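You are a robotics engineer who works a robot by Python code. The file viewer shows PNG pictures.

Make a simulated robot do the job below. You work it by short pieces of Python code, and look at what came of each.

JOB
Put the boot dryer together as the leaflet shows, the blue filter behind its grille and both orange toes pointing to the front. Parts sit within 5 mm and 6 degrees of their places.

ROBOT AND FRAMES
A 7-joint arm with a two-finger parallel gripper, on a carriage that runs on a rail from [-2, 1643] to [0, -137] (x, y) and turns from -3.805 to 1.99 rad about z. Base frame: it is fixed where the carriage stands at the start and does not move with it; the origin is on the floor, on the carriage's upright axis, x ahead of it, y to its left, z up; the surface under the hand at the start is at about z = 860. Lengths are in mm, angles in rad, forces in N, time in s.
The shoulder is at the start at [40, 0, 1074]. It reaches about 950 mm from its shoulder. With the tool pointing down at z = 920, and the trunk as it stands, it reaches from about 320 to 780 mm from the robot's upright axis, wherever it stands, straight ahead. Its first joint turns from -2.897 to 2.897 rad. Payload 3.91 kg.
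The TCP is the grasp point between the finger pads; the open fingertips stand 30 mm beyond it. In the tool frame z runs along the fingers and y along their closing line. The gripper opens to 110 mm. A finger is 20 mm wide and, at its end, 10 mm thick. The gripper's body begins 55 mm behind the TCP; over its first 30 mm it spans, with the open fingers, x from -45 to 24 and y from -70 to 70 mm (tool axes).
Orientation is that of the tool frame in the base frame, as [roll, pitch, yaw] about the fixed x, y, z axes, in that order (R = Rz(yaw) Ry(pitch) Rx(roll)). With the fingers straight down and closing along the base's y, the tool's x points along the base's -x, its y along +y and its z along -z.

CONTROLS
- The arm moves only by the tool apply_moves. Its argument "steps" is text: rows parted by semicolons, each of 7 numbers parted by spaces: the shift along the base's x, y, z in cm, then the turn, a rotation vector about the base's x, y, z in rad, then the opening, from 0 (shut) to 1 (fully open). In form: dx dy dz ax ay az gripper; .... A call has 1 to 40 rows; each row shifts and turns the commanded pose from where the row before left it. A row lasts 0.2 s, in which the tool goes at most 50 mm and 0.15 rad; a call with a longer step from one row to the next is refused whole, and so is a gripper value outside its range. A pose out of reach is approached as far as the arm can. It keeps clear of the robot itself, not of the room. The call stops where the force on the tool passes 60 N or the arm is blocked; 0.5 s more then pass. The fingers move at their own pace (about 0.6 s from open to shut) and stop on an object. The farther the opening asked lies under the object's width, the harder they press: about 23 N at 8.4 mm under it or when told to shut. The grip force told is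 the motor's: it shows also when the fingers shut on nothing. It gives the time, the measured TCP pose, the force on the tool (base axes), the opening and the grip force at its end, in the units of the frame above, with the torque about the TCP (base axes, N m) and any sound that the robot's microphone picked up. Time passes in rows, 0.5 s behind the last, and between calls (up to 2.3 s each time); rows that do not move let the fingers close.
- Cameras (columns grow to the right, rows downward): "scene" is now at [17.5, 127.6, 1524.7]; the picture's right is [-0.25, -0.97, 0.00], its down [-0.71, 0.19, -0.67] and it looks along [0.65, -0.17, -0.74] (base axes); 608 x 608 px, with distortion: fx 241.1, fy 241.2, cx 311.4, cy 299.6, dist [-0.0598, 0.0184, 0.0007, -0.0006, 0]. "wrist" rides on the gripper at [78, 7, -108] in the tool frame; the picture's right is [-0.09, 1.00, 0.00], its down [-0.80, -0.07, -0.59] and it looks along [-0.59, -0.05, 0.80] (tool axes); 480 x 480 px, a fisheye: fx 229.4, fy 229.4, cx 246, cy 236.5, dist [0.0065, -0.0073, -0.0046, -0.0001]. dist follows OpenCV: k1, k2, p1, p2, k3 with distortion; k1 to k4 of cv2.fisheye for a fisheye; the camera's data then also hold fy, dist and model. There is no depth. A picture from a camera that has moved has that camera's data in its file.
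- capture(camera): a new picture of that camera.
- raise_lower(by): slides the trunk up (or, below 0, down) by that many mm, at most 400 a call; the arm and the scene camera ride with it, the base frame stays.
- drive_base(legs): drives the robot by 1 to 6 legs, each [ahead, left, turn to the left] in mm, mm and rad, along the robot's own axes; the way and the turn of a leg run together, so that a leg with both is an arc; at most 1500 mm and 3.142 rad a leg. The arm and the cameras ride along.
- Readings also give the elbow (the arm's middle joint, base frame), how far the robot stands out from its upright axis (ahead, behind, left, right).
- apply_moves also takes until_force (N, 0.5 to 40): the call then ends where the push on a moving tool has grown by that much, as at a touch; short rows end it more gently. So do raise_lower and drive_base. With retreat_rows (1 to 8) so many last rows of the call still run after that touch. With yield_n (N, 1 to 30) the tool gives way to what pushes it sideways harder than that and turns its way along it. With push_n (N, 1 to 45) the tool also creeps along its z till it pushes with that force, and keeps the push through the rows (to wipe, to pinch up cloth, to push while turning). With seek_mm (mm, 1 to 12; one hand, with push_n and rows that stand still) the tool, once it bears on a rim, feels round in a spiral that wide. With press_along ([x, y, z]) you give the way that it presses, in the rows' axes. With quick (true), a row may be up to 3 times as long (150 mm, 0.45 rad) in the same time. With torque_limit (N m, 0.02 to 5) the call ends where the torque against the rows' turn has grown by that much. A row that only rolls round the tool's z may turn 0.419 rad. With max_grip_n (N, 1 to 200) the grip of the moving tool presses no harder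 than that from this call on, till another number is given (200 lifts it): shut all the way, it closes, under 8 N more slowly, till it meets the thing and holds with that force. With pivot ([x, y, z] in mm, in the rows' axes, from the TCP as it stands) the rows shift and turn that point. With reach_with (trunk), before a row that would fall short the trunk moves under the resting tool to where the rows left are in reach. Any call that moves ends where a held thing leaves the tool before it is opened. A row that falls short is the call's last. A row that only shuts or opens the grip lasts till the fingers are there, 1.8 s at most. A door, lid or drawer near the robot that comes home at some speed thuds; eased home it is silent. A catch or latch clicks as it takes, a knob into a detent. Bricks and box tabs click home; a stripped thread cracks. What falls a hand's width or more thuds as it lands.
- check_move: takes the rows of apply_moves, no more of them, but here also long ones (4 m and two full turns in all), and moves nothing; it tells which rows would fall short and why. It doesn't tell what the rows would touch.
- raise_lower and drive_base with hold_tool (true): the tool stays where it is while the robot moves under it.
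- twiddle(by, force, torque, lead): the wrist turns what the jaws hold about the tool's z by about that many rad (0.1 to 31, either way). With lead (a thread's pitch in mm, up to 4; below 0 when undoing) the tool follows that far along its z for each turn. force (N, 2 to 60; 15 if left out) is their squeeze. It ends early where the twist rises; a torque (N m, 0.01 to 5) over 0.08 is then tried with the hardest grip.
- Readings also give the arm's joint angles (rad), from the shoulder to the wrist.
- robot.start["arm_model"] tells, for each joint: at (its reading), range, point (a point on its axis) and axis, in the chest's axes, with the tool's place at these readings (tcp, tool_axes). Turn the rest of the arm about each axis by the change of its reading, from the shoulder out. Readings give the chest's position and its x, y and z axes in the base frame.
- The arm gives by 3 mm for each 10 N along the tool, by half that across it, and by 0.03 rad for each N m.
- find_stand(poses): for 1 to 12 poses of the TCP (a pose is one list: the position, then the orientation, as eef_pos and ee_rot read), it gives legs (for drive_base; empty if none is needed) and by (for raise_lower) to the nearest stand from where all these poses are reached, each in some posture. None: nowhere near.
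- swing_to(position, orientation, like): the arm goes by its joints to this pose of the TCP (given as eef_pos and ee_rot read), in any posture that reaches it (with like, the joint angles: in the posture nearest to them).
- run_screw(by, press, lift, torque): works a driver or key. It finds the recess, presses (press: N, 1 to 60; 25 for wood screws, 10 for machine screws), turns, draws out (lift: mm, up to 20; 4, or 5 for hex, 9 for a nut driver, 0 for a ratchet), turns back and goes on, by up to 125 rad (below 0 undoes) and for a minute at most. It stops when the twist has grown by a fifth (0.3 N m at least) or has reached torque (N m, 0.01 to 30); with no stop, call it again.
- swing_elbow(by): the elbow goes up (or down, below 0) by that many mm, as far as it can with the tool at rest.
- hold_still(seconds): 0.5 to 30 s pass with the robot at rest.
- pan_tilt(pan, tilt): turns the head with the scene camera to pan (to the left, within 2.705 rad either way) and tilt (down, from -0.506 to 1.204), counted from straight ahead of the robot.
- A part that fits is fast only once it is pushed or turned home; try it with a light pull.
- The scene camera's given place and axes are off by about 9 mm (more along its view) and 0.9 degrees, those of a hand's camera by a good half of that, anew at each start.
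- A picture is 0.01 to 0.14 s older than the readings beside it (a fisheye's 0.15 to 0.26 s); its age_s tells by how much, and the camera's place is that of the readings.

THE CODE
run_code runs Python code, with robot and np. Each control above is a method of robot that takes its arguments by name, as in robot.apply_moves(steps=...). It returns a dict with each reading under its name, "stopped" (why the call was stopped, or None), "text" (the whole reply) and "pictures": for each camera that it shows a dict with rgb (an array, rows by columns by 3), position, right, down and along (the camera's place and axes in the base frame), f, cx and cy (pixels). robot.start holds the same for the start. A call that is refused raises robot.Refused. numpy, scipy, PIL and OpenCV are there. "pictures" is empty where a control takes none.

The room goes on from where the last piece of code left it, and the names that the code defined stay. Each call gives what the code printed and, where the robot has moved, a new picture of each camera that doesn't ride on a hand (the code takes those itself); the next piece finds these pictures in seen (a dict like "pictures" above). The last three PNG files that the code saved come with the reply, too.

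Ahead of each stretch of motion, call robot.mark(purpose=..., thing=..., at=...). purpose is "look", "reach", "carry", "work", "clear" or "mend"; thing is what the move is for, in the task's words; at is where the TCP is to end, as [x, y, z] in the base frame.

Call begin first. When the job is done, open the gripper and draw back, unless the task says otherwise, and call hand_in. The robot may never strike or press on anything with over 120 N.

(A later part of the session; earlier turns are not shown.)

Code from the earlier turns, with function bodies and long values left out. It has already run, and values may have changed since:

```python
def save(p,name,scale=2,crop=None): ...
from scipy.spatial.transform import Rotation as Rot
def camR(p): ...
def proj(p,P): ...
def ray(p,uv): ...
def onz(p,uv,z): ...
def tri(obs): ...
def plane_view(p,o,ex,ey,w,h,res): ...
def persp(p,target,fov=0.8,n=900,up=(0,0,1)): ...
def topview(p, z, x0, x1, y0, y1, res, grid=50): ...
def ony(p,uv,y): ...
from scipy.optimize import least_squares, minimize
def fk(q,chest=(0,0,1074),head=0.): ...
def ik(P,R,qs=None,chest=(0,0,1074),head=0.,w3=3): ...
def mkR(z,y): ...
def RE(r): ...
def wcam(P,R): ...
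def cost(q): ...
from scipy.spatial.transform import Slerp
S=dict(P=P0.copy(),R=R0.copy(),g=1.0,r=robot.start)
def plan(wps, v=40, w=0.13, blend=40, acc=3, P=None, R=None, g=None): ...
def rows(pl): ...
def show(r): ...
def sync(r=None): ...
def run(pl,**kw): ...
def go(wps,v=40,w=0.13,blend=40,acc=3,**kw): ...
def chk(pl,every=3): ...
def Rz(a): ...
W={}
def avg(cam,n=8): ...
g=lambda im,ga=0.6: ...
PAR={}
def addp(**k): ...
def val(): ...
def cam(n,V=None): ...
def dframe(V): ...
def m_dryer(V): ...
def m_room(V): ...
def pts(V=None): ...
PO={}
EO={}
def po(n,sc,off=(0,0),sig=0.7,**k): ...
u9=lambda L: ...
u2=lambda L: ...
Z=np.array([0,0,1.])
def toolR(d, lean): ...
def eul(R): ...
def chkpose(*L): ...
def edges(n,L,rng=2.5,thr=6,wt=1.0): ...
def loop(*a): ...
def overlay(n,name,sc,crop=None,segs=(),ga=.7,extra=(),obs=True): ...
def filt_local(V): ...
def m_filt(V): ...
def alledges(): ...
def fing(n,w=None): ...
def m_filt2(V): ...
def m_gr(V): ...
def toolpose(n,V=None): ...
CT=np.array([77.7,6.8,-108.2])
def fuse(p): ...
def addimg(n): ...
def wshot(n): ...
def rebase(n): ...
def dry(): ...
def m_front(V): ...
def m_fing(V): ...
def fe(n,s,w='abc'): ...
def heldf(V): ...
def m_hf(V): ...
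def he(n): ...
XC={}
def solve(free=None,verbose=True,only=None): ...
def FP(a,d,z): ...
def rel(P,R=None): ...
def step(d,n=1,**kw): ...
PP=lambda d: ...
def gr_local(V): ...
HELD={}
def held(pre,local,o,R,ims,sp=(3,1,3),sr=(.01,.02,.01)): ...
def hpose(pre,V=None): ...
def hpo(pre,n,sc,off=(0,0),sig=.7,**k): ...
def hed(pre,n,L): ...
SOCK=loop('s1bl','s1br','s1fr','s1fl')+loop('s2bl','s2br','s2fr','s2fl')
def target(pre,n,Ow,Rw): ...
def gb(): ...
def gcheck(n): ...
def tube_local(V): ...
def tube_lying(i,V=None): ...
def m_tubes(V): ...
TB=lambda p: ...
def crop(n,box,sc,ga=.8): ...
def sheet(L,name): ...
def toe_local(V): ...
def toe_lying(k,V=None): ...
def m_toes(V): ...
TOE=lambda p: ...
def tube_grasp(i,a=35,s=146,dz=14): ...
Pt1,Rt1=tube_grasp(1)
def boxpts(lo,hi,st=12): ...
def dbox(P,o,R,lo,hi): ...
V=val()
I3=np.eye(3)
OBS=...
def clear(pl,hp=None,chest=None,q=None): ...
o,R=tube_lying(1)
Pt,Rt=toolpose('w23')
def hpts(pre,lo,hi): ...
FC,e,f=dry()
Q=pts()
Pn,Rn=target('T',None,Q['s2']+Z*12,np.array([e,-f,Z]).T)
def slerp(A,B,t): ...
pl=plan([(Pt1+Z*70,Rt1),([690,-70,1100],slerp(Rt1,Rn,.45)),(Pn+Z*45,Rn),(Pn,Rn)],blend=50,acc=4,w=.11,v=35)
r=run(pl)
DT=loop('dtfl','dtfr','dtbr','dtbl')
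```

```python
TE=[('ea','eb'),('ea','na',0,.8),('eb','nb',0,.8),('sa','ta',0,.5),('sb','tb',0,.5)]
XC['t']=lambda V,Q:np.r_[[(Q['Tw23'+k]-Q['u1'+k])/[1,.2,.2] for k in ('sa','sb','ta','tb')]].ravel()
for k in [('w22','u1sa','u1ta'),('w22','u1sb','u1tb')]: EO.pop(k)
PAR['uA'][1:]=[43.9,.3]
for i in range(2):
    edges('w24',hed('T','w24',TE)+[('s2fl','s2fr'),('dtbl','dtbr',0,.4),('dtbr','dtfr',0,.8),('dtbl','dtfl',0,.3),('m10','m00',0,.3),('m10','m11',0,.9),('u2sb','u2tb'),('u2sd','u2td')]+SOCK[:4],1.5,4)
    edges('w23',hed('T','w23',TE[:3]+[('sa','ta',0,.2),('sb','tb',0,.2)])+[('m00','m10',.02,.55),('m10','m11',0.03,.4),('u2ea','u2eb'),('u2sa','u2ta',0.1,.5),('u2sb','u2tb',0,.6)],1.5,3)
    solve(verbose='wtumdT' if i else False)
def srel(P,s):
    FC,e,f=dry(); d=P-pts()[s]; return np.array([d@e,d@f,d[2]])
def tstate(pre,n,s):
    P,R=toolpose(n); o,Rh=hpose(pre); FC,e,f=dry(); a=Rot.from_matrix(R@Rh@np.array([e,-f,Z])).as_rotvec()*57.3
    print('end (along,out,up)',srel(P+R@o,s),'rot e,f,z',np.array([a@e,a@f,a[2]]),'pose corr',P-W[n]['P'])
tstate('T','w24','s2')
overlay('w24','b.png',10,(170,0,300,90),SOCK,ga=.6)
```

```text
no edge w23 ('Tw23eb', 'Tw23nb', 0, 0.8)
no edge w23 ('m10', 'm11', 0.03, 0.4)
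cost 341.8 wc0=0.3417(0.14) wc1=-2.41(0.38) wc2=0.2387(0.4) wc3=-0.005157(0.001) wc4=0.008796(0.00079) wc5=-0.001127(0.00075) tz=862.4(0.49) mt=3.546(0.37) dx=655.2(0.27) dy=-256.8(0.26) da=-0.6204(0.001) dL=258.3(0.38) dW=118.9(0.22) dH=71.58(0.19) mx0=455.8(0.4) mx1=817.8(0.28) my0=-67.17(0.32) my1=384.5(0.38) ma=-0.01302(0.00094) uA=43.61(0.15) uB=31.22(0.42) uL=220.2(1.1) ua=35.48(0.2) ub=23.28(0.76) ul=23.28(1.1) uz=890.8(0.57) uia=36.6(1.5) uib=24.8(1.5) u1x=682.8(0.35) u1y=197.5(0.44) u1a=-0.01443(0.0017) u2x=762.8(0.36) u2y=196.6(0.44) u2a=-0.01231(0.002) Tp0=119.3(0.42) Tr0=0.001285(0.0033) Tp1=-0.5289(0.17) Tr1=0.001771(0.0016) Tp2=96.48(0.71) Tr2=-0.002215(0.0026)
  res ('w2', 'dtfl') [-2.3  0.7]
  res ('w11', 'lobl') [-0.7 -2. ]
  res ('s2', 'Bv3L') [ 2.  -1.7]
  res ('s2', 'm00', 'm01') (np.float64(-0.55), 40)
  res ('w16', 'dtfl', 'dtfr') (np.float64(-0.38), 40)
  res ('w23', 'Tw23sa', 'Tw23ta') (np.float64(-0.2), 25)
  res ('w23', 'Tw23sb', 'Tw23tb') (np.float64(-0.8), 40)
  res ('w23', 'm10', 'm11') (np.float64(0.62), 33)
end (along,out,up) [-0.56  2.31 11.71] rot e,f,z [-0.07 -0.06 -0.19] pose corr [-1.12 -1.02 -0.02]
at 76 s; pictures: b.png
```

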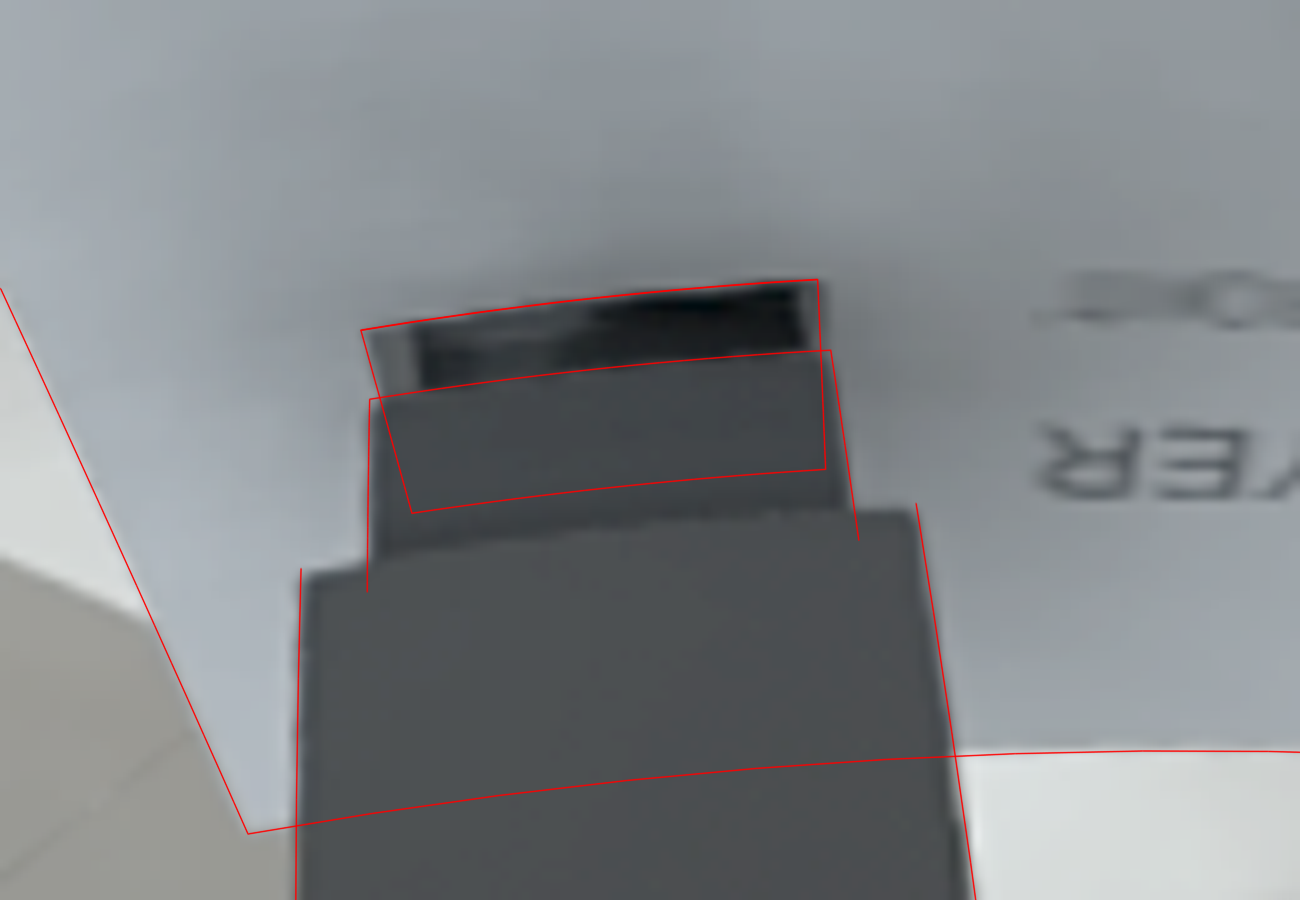

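```python
addp(wf=(0,.006),wk=(0,.006),wx=(0,1),wy=(0,1),sf=(0,.006))
_cam=cam
def cam(n,V=None):
    V=V or val(); p=_cam(n,V)
    if p['model']=='fisheye':
        p.update(f=p['f']*(1+V['wf']),fy=p['fy']*(1+V['wf']),cx=p['cx']+V['wx'],cy=p['cy']+V['wy'],dist=p['dist']+[V['wk'],0,0,0])
    else: p.update(f=p['f']*(1+V['sf']),fy=p['fy']*(1+V['sf']))
    return p
UV={}
def getuv():
    for k,(rc,wt) in EO.items():
        if k not in UV or UV[k][0] is not rc:
            C=cam(k[0]); UV[k]=(rc,proj(C,C['position']+rc@camR(C).T*100))
def solve(free=None,verbose=True,only=None):
    getuv()
    names=[k for k in PAR if free is None or any(k==f or (f.endswith('*') and k.startswith(f[:-1])) for f in free)]; V=val()
    PO_={k:v for k,v in PO.items() if only is None or k[0] in only}; EO_={k:v for k,v in EO.items() if only is None or k[0] in only}
    ims={k[0] for k in PO_}|{k[0] for k in EO_}; cache={}
    names=[k for k in names if '_' not in k or k.split('_')[0] in ims]
    pr=np.array([PAR[k][1] for k in names]); sg=np.array([PAR[k][2] for k in names])
    def f(x,det=False):
        V.update(zip(names,pr+x*sg)); Q=pts(V); C={n:cam(n,V) for n in ims}; CM={n:camR(c) for n,c in C.items()}; out=[x]; D={}
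        key=tuple(V[k] for k in ('wf','wk','wx','wy','sf'))
        if key not in cache: cache[key]={k:ray(C[k[0]],UV[k][1])@CM[k[0]] for k in EO_}
        RC=cache[key]
        for (n,a),(uv,s) in PO_.items():
            e=proj(C[n],Q[a])[0]-uv; D[(n,a)]=e; e=e/s; out.append(e/(1+(e/2)**2)**.25)
        for (n,a,b),(rc,wt) in EO_.items():
            A=Q[a]-C[n]['position'];B=Q[b]-C[n]['position']; N=np.array([A[1]*B[2]-A[2]*B[1],A[2]*B[0]-A[0]*B[2],A[0]*B[1]-A[1]*B[0]]); e=RC[(n,a,b)]@(CM[n].T@N)/np.sqrt(N@N)*C[n]['f']; D[(n,a,b)]=e
            out.append(e/(1+(e/.5)**2)**.35*wt)
        for c in XC.values(): out.append(np.atleast_1d(c(V,Q)))
        return D if det else np.concatenate(out)
    s=least_squares(f,(np.array([V[k] for k in names])-pr)/sg,max_nfev=8)
    sd_=np.sqrt(np.diag(np.linalg.inv(s.jac.T@s.jac)))*sg
    for k,v in zip(names,pr+s.x*sg): PAR[k][0]=v
    if verbose:
        print('cost',round(s.cost,1),' '.join('%s=%.4g(%.2g)'%(k,PAR[k][0],e) for k,e in zip(names,sd_) if ('_' not in k or free) and (verbose is True or k[0] in verbose)))
        for k,e in f(s.x,True).items():
            if (len(k)==2 and np.abs(e).max()>1.8) or (len(k)==3 and np.median(abs(e))>.45): print('  res',k,e.round(1) if len(k)==2 else (round(np.median(e),2),len(e)))
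for k in [('w23','Tw23sa','Tw23ta'),('w23','Tw23sb','Tw23tb'),('w23','m10','m11')]: EO.pop(k,None)
po('w24',10,(170,0),sig=.3,s2fr=(367,331),s2fl=(826,280))
# mat edges show a side face or not, by view: weigh them less
for k in list(EO):
    if k[1][0]=='m': EO[k]=(EO[k][0],EO[k][1]*.4)
solve(verbose='wtumdTs'); tstate('T','w24','s2')
for n in W:
    if n[0]=='w' and any(k[0]==n for k in EO): print(n,toolpose(n)[0]-W[n]['P'],Rot.from_matrix(toolpose(n)[1]@W[n]['R'].T).as_rotvec()*57.3)
```

```text
cost 298.2 wc0=0.4478(0.17) wc1=-2.486(0.43) wc2=0.7117(0.53) wc3=-0.004977(0.0021) wc4=0.009889(0.0026) wc5=-0.0003378(0.00084) sc0=3.188(2.4) sc1=1.307(2.5) sc2=7.468(4.4) sc3=-0.01448(0.0029) sc4=0.01601(0.0025) sc5=-0.009097(0.0012) tz=862.7(0.52) mt=3.674(0.44) dx=654.9(0.28) dy=-256.9(0.27) da=-0.6208(0.0011) dL=258.1(0.41) dW=118.8(0.23) dH=71.56(0.2) ss=169.1(0.29) so=0.08561(0.11) sa=36.56(0.12) sb=24.72(0.11) mx0=456.5(0.55) mx1=817.6(0.35) my0=-66.97(0.44) my1=384.3(0.45) ma=-0.01277(0.0012) uA=43.58(0.16) uB=31.34(0.43) uL=220(1.1) ua=35.46(0.2) ub=23.32(0.78) ul=23.32(1.1) uz=891.3(0.62) uia=36.6(1.5) uib=24.8(1.5) u1x=683(0.38) u1y=197.6(0.47) u1a=-0.01416(0.0018) u2x=762.8(0.4) u2y=196.5(0.48) u2a=-0.01221(0.0021) Tp0=119.2(0.43) Tr0=0.0008013(0.0033) Tp1=-0.4864(0.19) Tr1=0.001585(0.0016) Tp2=96.36(0.74) Tr2=-0.002435(0.0027) wf=-0.002324(0.0018) wk=0.0001171(0.001) wx=0.3936(0.6) wy=-0.1327(0.51) sf=0.002112(0.0048)
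  res ('w2', 'dtfl') [-2.2  1. ]
  res ('w9', 'm00') [1.1 1.9]
  res ('w11', 'lobl') [-0.7 -2. ]
  res ('w7', 'u2eb') [ 1.9 -1.3]
  res ('s2', 'Bv3L') [ 2.  -1.8]
  res ('w3', 'm11', 'm10') (np.float64(-0.49), 40)
  res ('w1', 'm00', 'm10') (np.float64(0.62), 35)
  res ('s2', 'm00', 'm01') (np.float64(-0.91), 40)
  res ('s4', 'm00', 'm01') (np.float64(-0.73), 40)
  res ('w5', 'm11', 'm10') (np.float64(-0.87), 11)
  res ('w13', 'm01', 'm11') (np.float64(-0.5), 38)
  res ('w13', 'm11', 'm10') (np.float64(-0.47), 32)
  res ('w16', 'dtfl', 'dtfr') (np.float64(-0.41), 40)
end (along,out,up) [-0.19  2.17 11.61] rot e,f,z [-0.03 -0.11 -0.13] pose corr [-0.98 -1.3  -0.02]
w0 [1.3  0.41 0.12] [-0.06  0.04  0.01]
w1 [ 0.6   0.36 -0.63] [0.14 0.07 0.19]
w2 [-0.88  1.18  0.9 ] [ 0.06  0.   -0.03]
w3 [-0.18  0.79  0.1 ] [0.04 0.03 0.  ]
w4 [-0.26 -0.17  1.27] [-0.03  0.01 -0.05]
w5 [ 1.08  0.98 -1.32] [-0.05 -0.02  0.05]
w6 [ 0.6  -0.34 -0.85] [-0.02 -0.08 -0.02]
w7 [ 1.14  0.64 -0.2 ] [-0.04 -0.11 -0.01]
w8 [-1.59 -0.04  0.73] [-0.02  0.03 -0.05]
w9 [-0.84 -0.75  1.09] [ 0.1   0.03 -0.01]
w11 [ 0.84  1.88 -1.7 ] [-0.04  0.12 -0.05]
w12 [-0.22  0.77  0.69] [-0.02  0.08  0.11]
w13 [-0.62 -0.67 -0.04] [-0.06 -0.01  0.1 ]
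w16 [-0.15  0.35 -0.62] [ 0.04  0.02 -0.05]
w21 [ 0.23 -0.71 -0.55] [-0.07  0.04  0.05]
w22 [-0.13  1.16 -1.4 ] [ 0.03 -0.04  0.12]
w23 [-0.05 -0.03 -0.13] [-0.02 -0.   -0.11]
w24 [-0.98 -1.3  -0.02] [0.   0.2  0.02]
at 76 s; pictures: none, as the robot has not moved
```

```python
FC,e,f=dry(); rebase('w24'); p=S['P']-f*1.9+e*.15
def hend(pre,s):
    o,Rh=hpose(pre); r=S['r']; F=np.array(r['ft_force']); T=np.array(r['ft_torque']); print('end',srel(np.array(r['eef_pos'])+RE(r)@o,s),'F e,f,z',np.array([F@e,F@f,F[2]]),'T',np.array([T@e,T@f,T[2]]))
r=go([(p-Z*6,),(p-Z*38,)],v=3.5,acc=2,blend=2,until_force=7); hend('T','s2')
def tcheck(n,pre='T',s='s2'):
    wshot(n); HELD[pre]['ims'].append(n)
    o='s1' if s=='s2' else 's2'
    L=[('dtbl','dtbr',0,.4),('dtbr','dtfr',0,.8),('dtbl','dtfl',0,.3)]+SOCK[:4] if s=='s2' else [('dtbl','dtfl',0,.8),('dtbl','dtbr',.35,.8)]
    for i in range(2):
        edges(n,L,2.5-i,4); solve([n+'_*'],only=[n],verbose=False)
    tstate(pre,n,s)
    overlay(n,'b.png',8,(160,0,310,100),SOCK+hed(pre,n,[('sa','sb'),('ea','eb'),('ea','na'),('eb','nb')]),ga=.6)
tcheck('w25')
```

```text
t 79.4 pos [718.7, -315.8, 1064.4] err [ 1.25 -0.76  3.62] rerr [ 0.3 -0.5  0.1] F [-0.4, 0.0, -0.8] T [0.04, -0.02, 0.06] w 43.3 22.7 
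 q [0.852, 1.227, 0.667, 0.737, 0.368, 1.255, -1.662] elb [302.3, -289.8, 1240.0] chest [0.4, -28.6, 1137.9] stop stopped in row 12: the force on the tool changed by as much as was asked; the commanded pose now lies on the row's line, as far along as the tool got
  | joints allow a turn about the tool's z of: [4.887, -1.571]
  | stopped in row 12: the force on the tool changed by as much as was asked; the commanded pose now lies on the row's line, as far along as the tool got
end [  2.03  -1.36 -22.66] F e,f,z [-0.33  0.23 -0.8 ] T [ 0.04 -0.01  0.06]
end (along,out,up) [ -0.22  -2.   -23.88] rot e,f,z [0.48 0.07 0.03] pose corr [-1.23  1.87 -1.2 ]
at 79 s; pictures: scene, b.png
```

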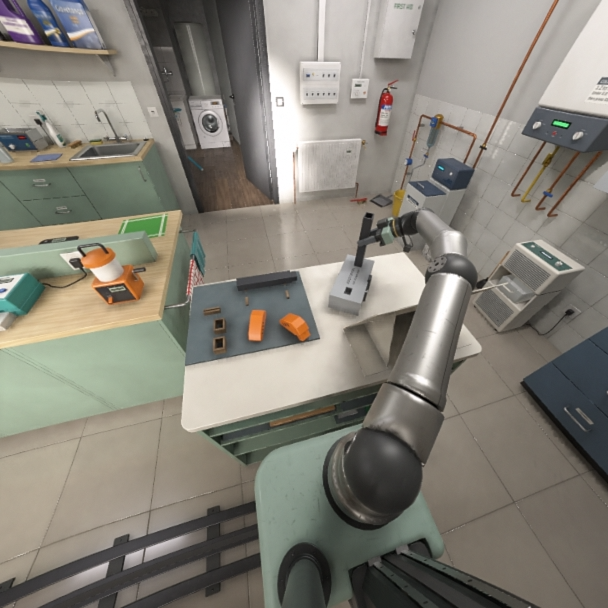

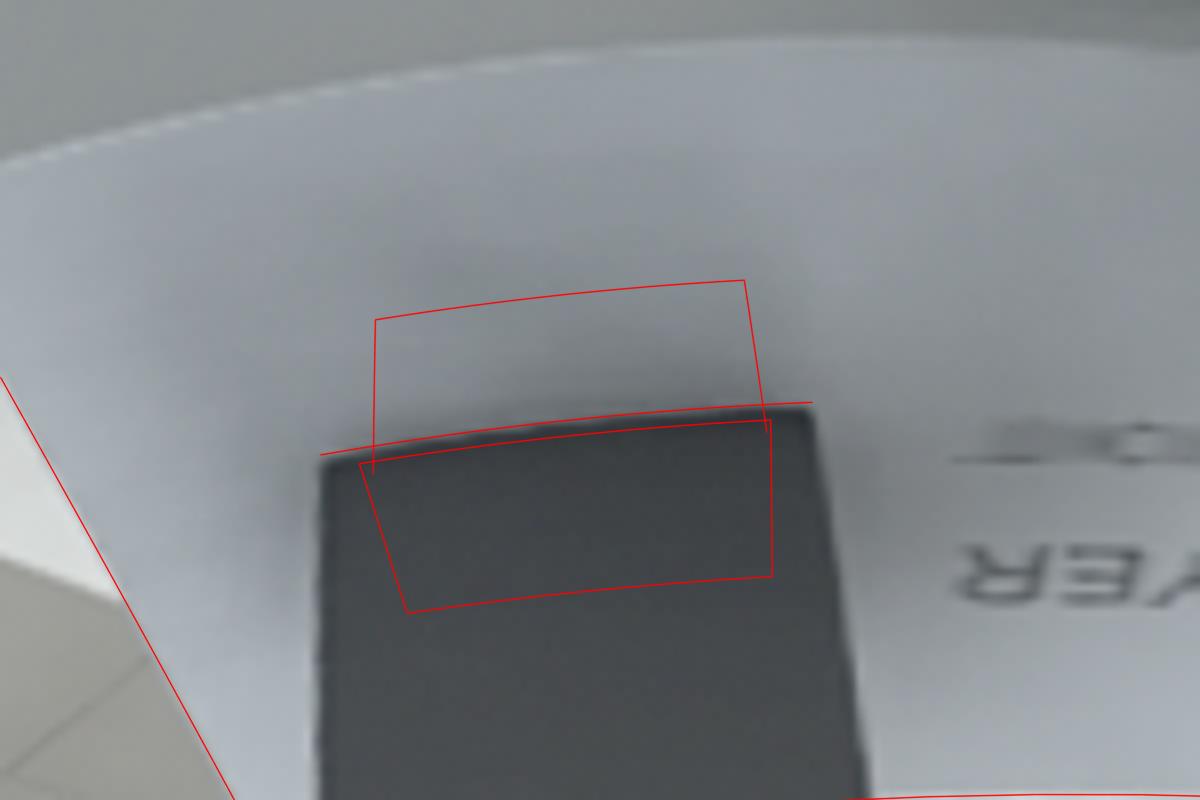

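```python
robot.mark(purpose='work',thing='first tube',at=S['P'].tolist())
r=step(-Z*8,6,until_force=16); hend('T','s2')
def meanF():
    r=robot.hold_still(seconds=.5); return r['text']
back=0 if r['stopped'] else 8
if back: r=step(Z*back,3); hend('T','s2')
r=step(Z*4,5,until_force=4); hend('T','s2')
tcheck('w26')
```

```text
t 81.0 pos [716.6, -313.7, 1063.6] err [-2.1  2.1  7.2] rerr [-0.1 -0.2  0.1] F [1.4, 1.5, 16.5] T [0.21, 0.02, 0.01] w 43.3 22.7 
 q [0.853, 1.227, 0.667, 0.738, 0.37, 1.251, -1.667] elb [302.3, -289.8, 1240.0] chest [-0.6, -29.0, 1139.0] stop None
  | joints allow a turn about the tool's z of: [4.887, -1.396]
end [ -0.3   -2.01 -23.45] F e,f,z [ 0.27 -2.03 16.5 ] T [ 0.16 -0.14  0.01]
t 82.0 pos [717.0, -313.7, 1063.6] err [-1.7  2.1 -0.8] rerr [-0.1 -0.1 -0. ] F [0.5, 2.4, 0.5] T [0.24, -0.11, 0.0] w 43.3 23.1 
 q [0.853, 1.225, 0.667, 0.738, 0.368, 1.255, -1.663] elb [300.3, -290.5, 1238.9] chest [0.6, -28.6, 1138.3] stop None
  | joints allow a turn about the tool's z of: [4.887, -1.571]
end [ -0.12  -2.08 -23.46] F e,f,z [-0.99 -2.24  0.5 ] T [ 0.26 -0.05  0.  ]
t 83.5 pos [716.9, -313.7, 1067.9] err [-1.8  2.1 -0.5] rerr [-0.1 -0.1 -0. ] F [1.7, 2.1, -0.4] T [0.23, -0.18, 0.0] w 43.3 22.9 
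 q [0.853, 1.22, 0.667, 0.737, 0.37, 1.258, -1.66] elb [299.0, -289.1, 1237.2] chest [0.7, -28.6, 1138.5] stop None
  | joints allow a turn about the tool's z of: [4.887, -1.571]
end [ -0.2   -2.02 -19.16] F e,f,z [ 0.16 -2.7  -0.4 ] T [0.29 0.01 0.  ]
end (along,out,up) [ -0.19  -1.71 -20.53] rot e,f,z [0.48 0.28 0.01] pose corr [-0.03 -0.16 -1.36]
at 84 s; pictures: scene, b.png
```

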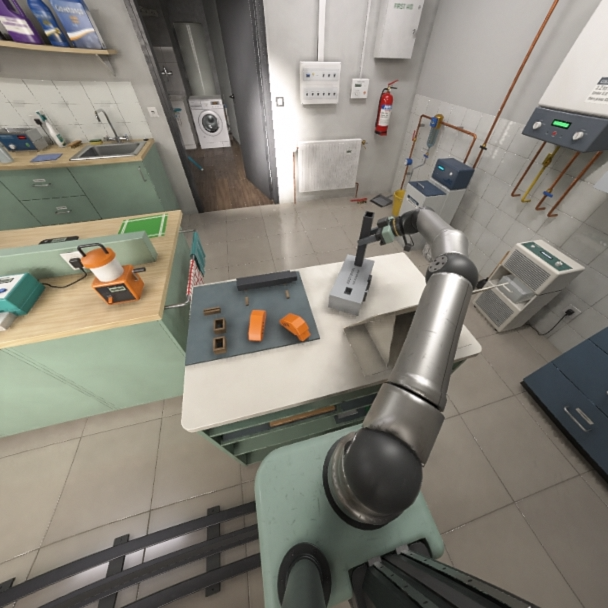

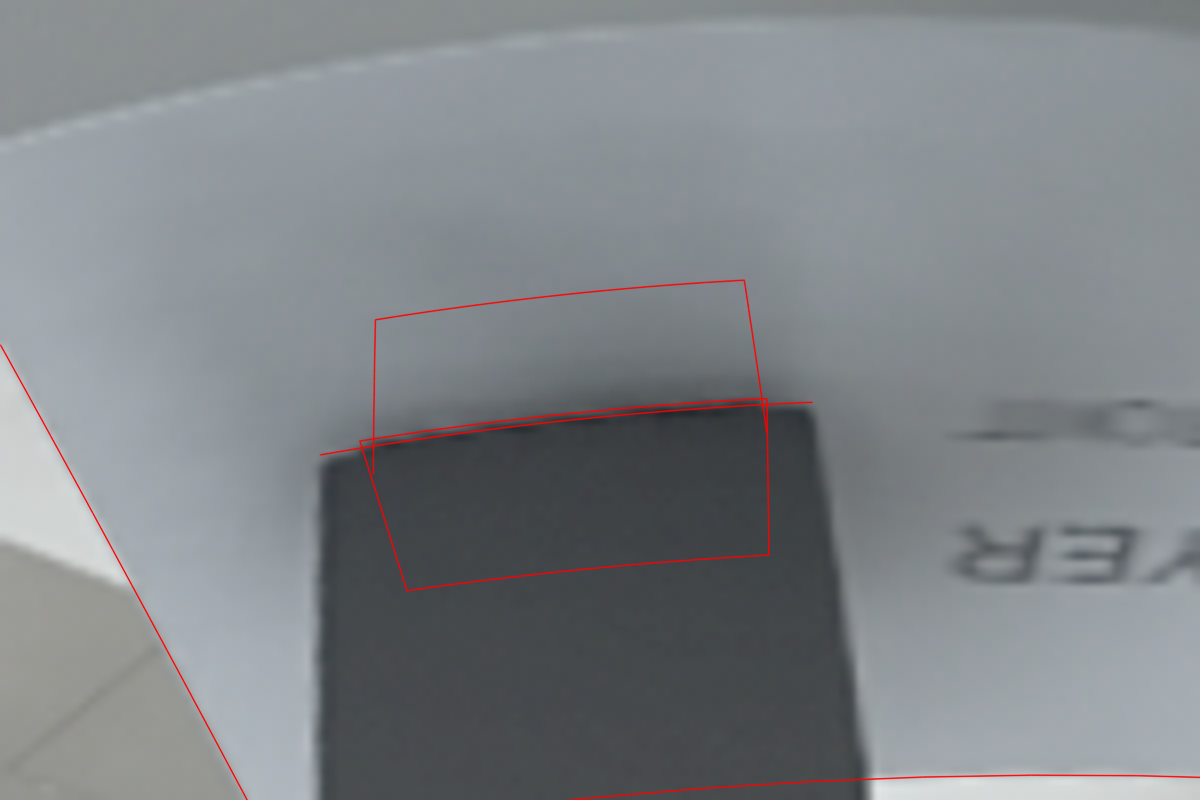

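```python
p=S['P'].copy()-f*.5
r=go([(p-Z*18,)],v=4,acc=2,until_force=32); hend('T','s2')
r=go([(p-Z*1.5,)],v=4,acc=2); hend('T','s2')
tcheck('w27')
```

```text
t 85.0 pos [718.1, -314.6, 1063.7] err [-0.89  0.79 13.3 ] rerr [ 0.  -0.5 -0.1] F [2.9, 1.3, 25.4] T [0.33, 0.1, 0.07] w 43.6 23.1 
 q [0.852, 1.232, 0.667, 0.73, 0.372, 1.255, -1.669] elb [297.5, -290.1, 1236.4] chest [-0.6, -28.5, 1138.9] stop None
  | joints allow a turn about the tool's z of: [4.887, -1.396]
end [  1.82  -2.76 -23.29] F e,f,z [ 1.6  -2.74 25.4 ] T [ 0.21 -0.27  0.07]
t 86.5 pos [717.8, -314.0, 1068.3] err [-1.19  1.39  1.4 ] rerr [-0.4 -0.3  0.2] F [1.9, 0.7, -1.4] T [-0.01, -0.25, 0.01] w 43.6 22.9 
 q [0.857, 1.215, 0.667, 0.754, 0.368, 1.244, -1.669] elb [300.9, -290.1, 1247.2] chest [0.2, -29.5, 1137.5] stop None
  | joints allow a turn about the tool's z of: [4.887, -1.571]
end [  1.61  -1.86 -18.79] F e,f,z [ 1.14 -1.67 -1.4 ] T [0.14 0.21 0.01]
end (along,out,up) [  0.64  -1.74 -22.29] rot e,f,z [0.24 0.7  0.09] pose corr [-0.77  0.86 -3.48]
at 87 s; pictures: scene, b.png
```

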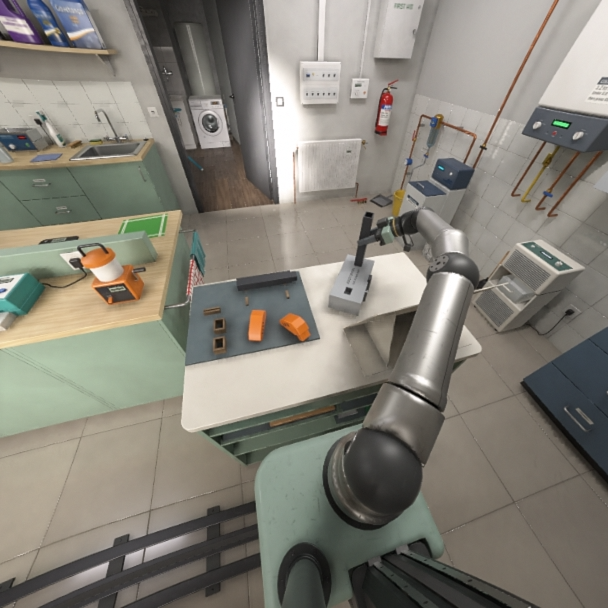

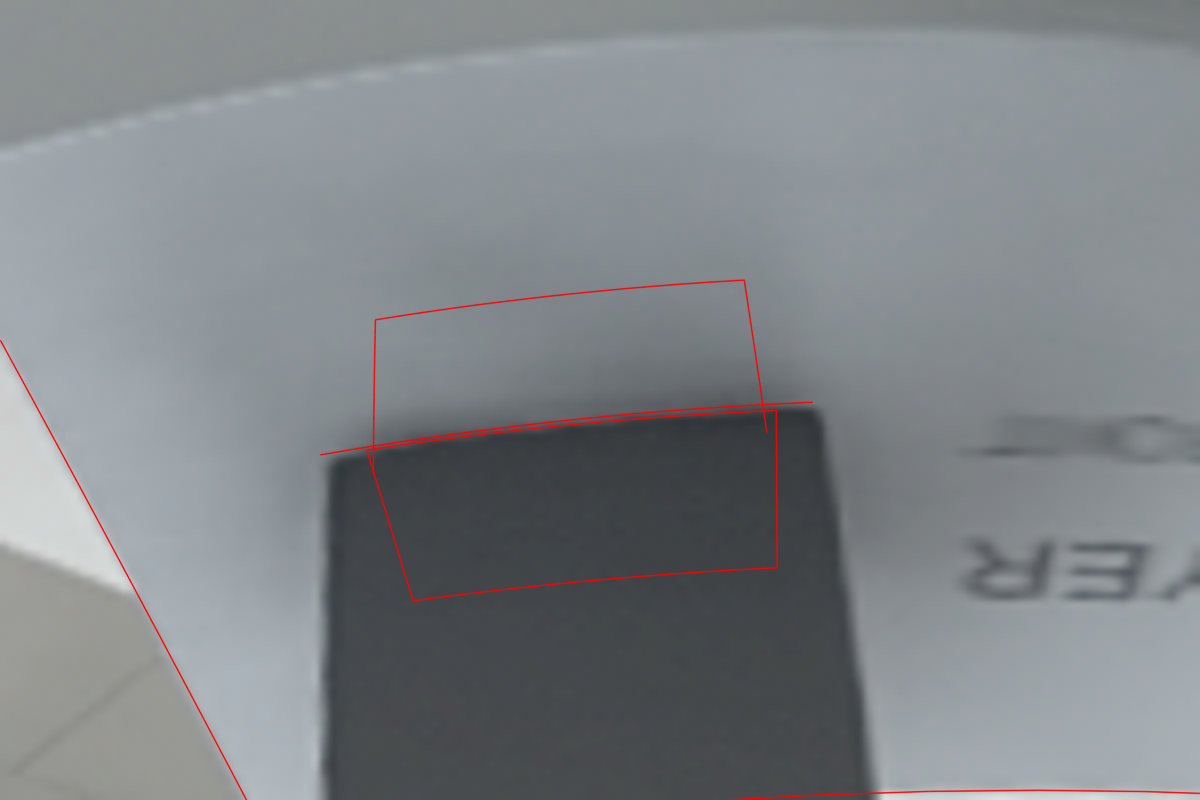

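```python
r=step(-Z*4-f*.3,3,until_force=4); hend('T','s2')
Q=pts(); UPR=np.array([e,-f,Z]).T
OBS['tube1']=(Q['s2'],UPR,[-22,-16,0],[22,16,221])
Pt2,Rt2=tube_grasp(2); p=S['P'].copy(); R=S['R'].copy()
robot.mark(purpose='clear',thing='first tube',at=(p+f*62+Z*20).tolist())
r=robot.apply_moves(steps='0 0 0 0 0 0 0.62'); S['g']=.62; show(r)
w28=wshot('w28')
pl=plan([(p+f*66+Z*15,R),([585,-285,1100],slerp(R,Rt2,.25)),([650,-140,1060],slerp(R,Rt2,.72)),(Pt2+[0,-200,75],Rt2,.6)],blend=35,w=.14); chk(pl); clear(pl)
```

```text
t 87.4 pos [718.0, -313.4, 1063.1] err [-1.17  1.75  0.2 ] rerr [-0.5  0.   0.1] F [1.4, 0.6, 1.6] T [0.03, -0.07, -0.01] w 43.6 23.2 
 q [0.85, 1.223, 0.663, 0.74, 0.365, 1.25, -1.663] elb [301.2, -291.9, 1238.3] chest [-0.1, -29.5, 1137.6] stop None
  | joints allow a turn about the tool's z of: [4.887, -1.571]
end [  0.68  -1.84 -24.04] F e,f,z [ 0.79 -1.3   1.6 ] T [ 0.07  0.04 -0.01]
t 88.0 pos [718.7, -312.3, 1063.9] err [-0.47  2.85  1.  ] rerr [-0.4  0.5  0.1] F [0.6, 0.2, 0.3] T [0.01, 0.03, 0.0] w 68.8 0.0 
 q [0.846, 1.227, 0.66, 0.731, 0.363, 1.258, -1.655] elb [303.0, -290.3, 1238.7] chest [-0.1, -29.5, 1137.5] stop None
  | mean force: [0.47, 0.02, 1.01]
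  | joints allow a turn about the tool's z of: [4.887, -1.571]
16 rows
every row is in reach
0 [ 719.17 -315.15 1062.9 ] [ 0.64  1.17  0.01  0.72  0.98  1.4  -1.83] 0.0 [ 333.48 -244.81 1252.54]
3 [ 663.16 -352.47 1081.9 ] [ 0.71  1.04 -0.    0.88  0.91  1.42 -1.93] 0.0 [ 303.57 -254.93 1297.  ]
6 [ 592.29 -275.28 1096.32] [ 0.6   0.65 -0.    1.44  0.61  1.11 -2.02] 0.0 [ 255.08 -174.48 1417.64]
9 [ 623.52 -199.07 1076.3 ] [ 0.33  0.62 -0.    1.47  0.17  0.93 -1.71] 0.0 [ 277.87 -110.5  1424.95]
12 [ 672.03 -130.84 1043.78] [ 0.08  0.77 -0.    1.31 -0.31  1.01 -1.34] 0.0 [ 330.52  -50.98 1384.3 ]
15 [751.78 -97.   985.08] [-0.06  1.17 -0.    0.77 -0.6   1.3  -1.29] 0.0 [ 403.62   -7.06 1251.71]
16 [761.76 -92.79 977.74] [-0.07  1.24 -0.    0.65 -0.62  1.36 -1.31] 0.0 [ 410.79   -1.51 1224.1 ]
('fing', 'tube1') [(0, 10), (1, 10), (2, 10), (3, 26), (4, 22), (5, 35), (6, 56), (7, 59)]
('body', 'tube1') [(0, 14), (1, 26), (2, 52), (4, 57), (5, 46), (6, 48), (7, 47), (8, 43), (9, 50)]
('arm', 'board') [(0, 56), (1, 58)]
('arm', 'tube1') [(0, 45), (1, 58)]
end q [-0.07  1.24 -0.    0.65 -0.62  1.36 -1.31] 0.00030853489792734875
at 88 s; pictures: scene
```

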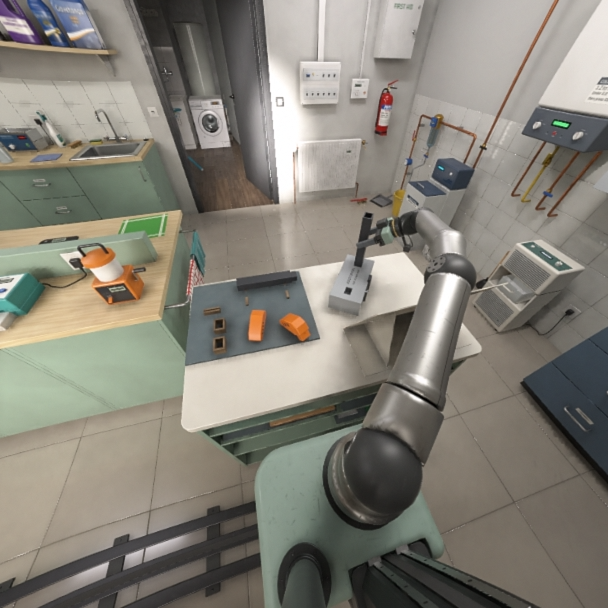

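```python
pl=plan([(p+f*82+Z*20,R),([570,-300,1100],slerp(R,Rt2,.25)),([645,-140,1060],slerp(R,Rt2,.72)),(Pt2+[0,-200,65],Rt2,.6)],blend=35,w=.14); clear(pl); chk(pl,0)
r=run(pl)
robot.mark(purpose='reach',thing='second tube',at=Pt2.tolist())
w29=wshot('w29')
r=robot.drive_base(legs=[[0,200,0]]); sync(r); show(r); print(r['robot x, y, heading'])
w30=wshot('w30'); overlay('w30','a.png',2.6,(0,0,480,330),TB('u2')+TOE('A')+TOE('B')+DT+[('dbbl','dbbr'),('dbbl','dbfl')],ga=.7)
overlay('w29','b.png',2.6,(0,0,480,330),SOCK+DT+[('dbbl','dbbr'),('dbbl','dbfl')],ga=.7)
```

```text
('fing', 'tube1') [(0, 10), (1, 10), (2, 10), (3, 36), (4, 42), (5, 41), (6, 57)]
('body', 'tube1') [(0, 14), (1, 26), (2, 51), (7, 58), (8, 53), (9, 49), (10, 56)]
('arm', 'board') [(0, 56), (1, 58)]
('arm', 'tube1') [(0, 45), (1, 57)]
end q [-0.07  1.26 -0.    0.65 -0.63  1.34 -1.3 ] 0.00029867032632034527
17 rows
every row is in reach
t 91.9 pos [759.5, -93.2, 967.6] err [-2.26 -0.41 -0.14] rerr [-0.3  0.3  0.1] F [0.0, -0.4, 0.0] T [0.02, 0.03, 0.0] w 65.7 0.1 
 q [-0.047, 1.248, 0.082, 0.677, -0.712, 1.353, -1.274] elb [411.5, -5.7, 1222.6] chest [-0.2, -29.6, 1137.6] stop None
  | joints allow a turn about the tool's z of: [4.538, -1.745]
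t 93.6 pos [758.3, 100.6, 966.6] err [0. 0. 0.] rerr [0. 0. 0.] F [-0.7, 0.5, -0.3] T [-0.01, 0.02, -0.02] w 65.7 0.1 
 q [-0.045, 1.246, 0.082, 0.681, -0.712, 1.351, -1.274] elb [411.2, 187.7, 1223.6] chest [0.4, 164.4, 1138.9] stop None
[0.4, 164.3, 0.0]
at 94 s; pictures: scene, a.png, b.png
```

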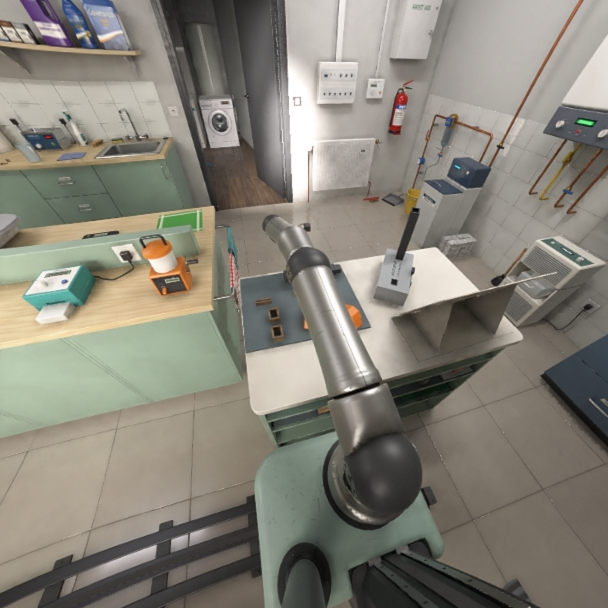

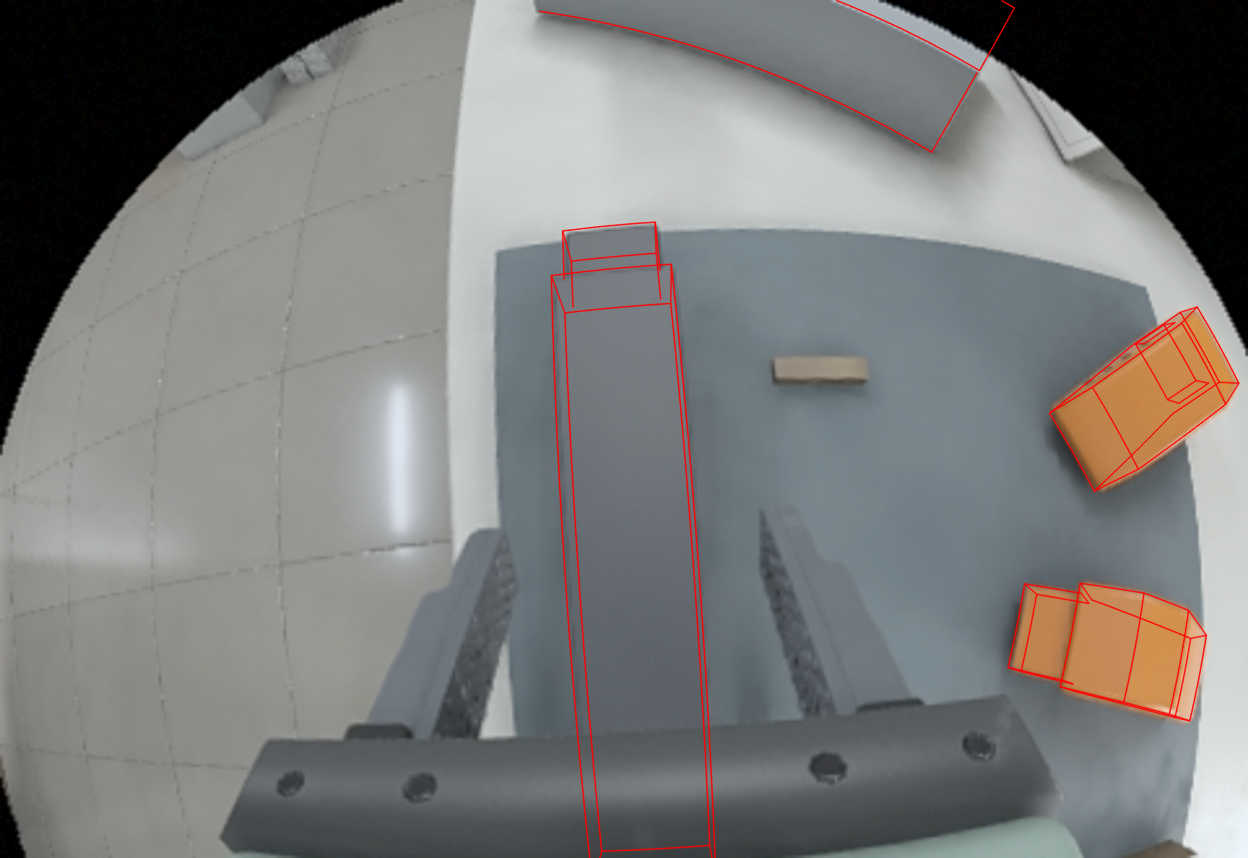

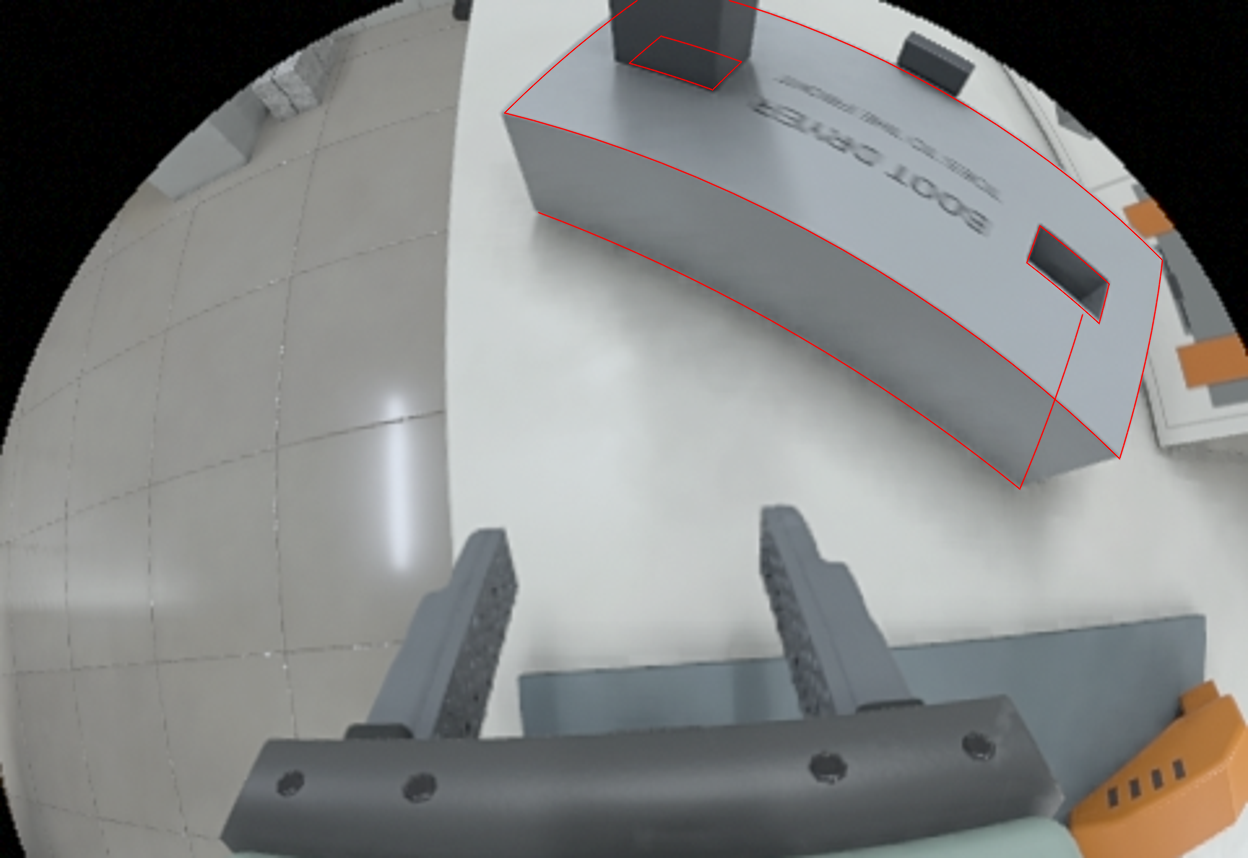

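```python
for i in range(2):
    edges('w30',[('m00','m10',.02,.75),('m00','m01',.32,.55),('m10','m11',0,.25),('u2ea','u2eb'),('u2sa','u2ta',0.1,.6),('u2sb','u2tb',0.1,.6),('dbbl','dbbr'),('dbbl','dtbl'),('dbbr','dtbr',0,.15)],2.5-i,3)
    edges('w29',SOCK[:4]+[('dtbl','dtbr'),('dtbr','dtfr',0,.5),('dtbl','dtfl',0,.5),('dtfl','dtfr',0.1,.35),('dtbr','dbbr'),('dbbl','dbbr'),('m00','m10',0,.35)],2.5-i,3)
    solve(['w30_*','w29_*'],only=['w30','w29'],verbose=i==1)
rebase('w30'); o1,R1=tube_lying(1); o2,R2=tube_lying(2); Pt,Rt=toolpose('w23')
Pt2,Rt2=tube_grasp(2); Pt2b=o2+R2@((R1.T@(Pt-o1))*[0,1,1]); print(S['P'],Pt2,Pt2b); Pt2=Pt2b
pl=plan([(Pt2+Z*35,Rt2,.56),(Pt2,Rt2,.56)],v=18,acc=2,blend=10); chk(pl,0); r=run(pl)
w31a=wshot('w31a'); overlay('w31a','a.png',2.6,(0,0,480,330),TB('u2'),ga=.7)
```

```text
no edge w30 ('dbbl', 'dbbr')
cost 41.5 w29_0=0.7894(0.35) w29_1=-0.4273(0.28) w29_2=1.202(0.25) w29_3=-0.001166(0.0012) w29_4=-0.000517(0.0011) w29_5=0.002898(0.0011) w30_0=-0.2945(0.32) w30_1=-0.6402(0.36) w30_2=0.001011(0.33) w30_3=0.001346(0.0011) w30_4=-0.001923(0.001) w30_5=0.0003748(0.00092)
  res ('w30', 'u2sa', 'u2ta') (np.float64(0.73), 40)
  res ('w30', 'u2sb', 'u2tb') (np.float64(-1.09), 26)
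  res ('w30', 'dbbr', 'dtbr') (np.float64(-1.06), 4)
  res ('w29', 'm00', 'm10') (np.float64(1.0), 40)
[759.03  99.64 967.04] [761.76 107.21 902.74] [761.74 106.08 902.07]
5 rows
every row is in reach
t 95.0 pos [761.6, 106.8, 902.7] err [-0.14  0.72  0.63] rerr [0.2 0.1 0.1] F [0.4, 0.3, -0.2] T [0.02, -0.01, 0.01] w 62.5 0.0 
 q [-0.058, 1.37, 0.075, 0.606, -0.709, 1.307, -1.241] elb [419.0, 192.2, 1179.4] chest [0.5, 165.4, 1138.4] stop None
  | joints allow a turn about the tool's z of: [4.363, -1.745]
at 95 s; pictures: scene, a.png
```

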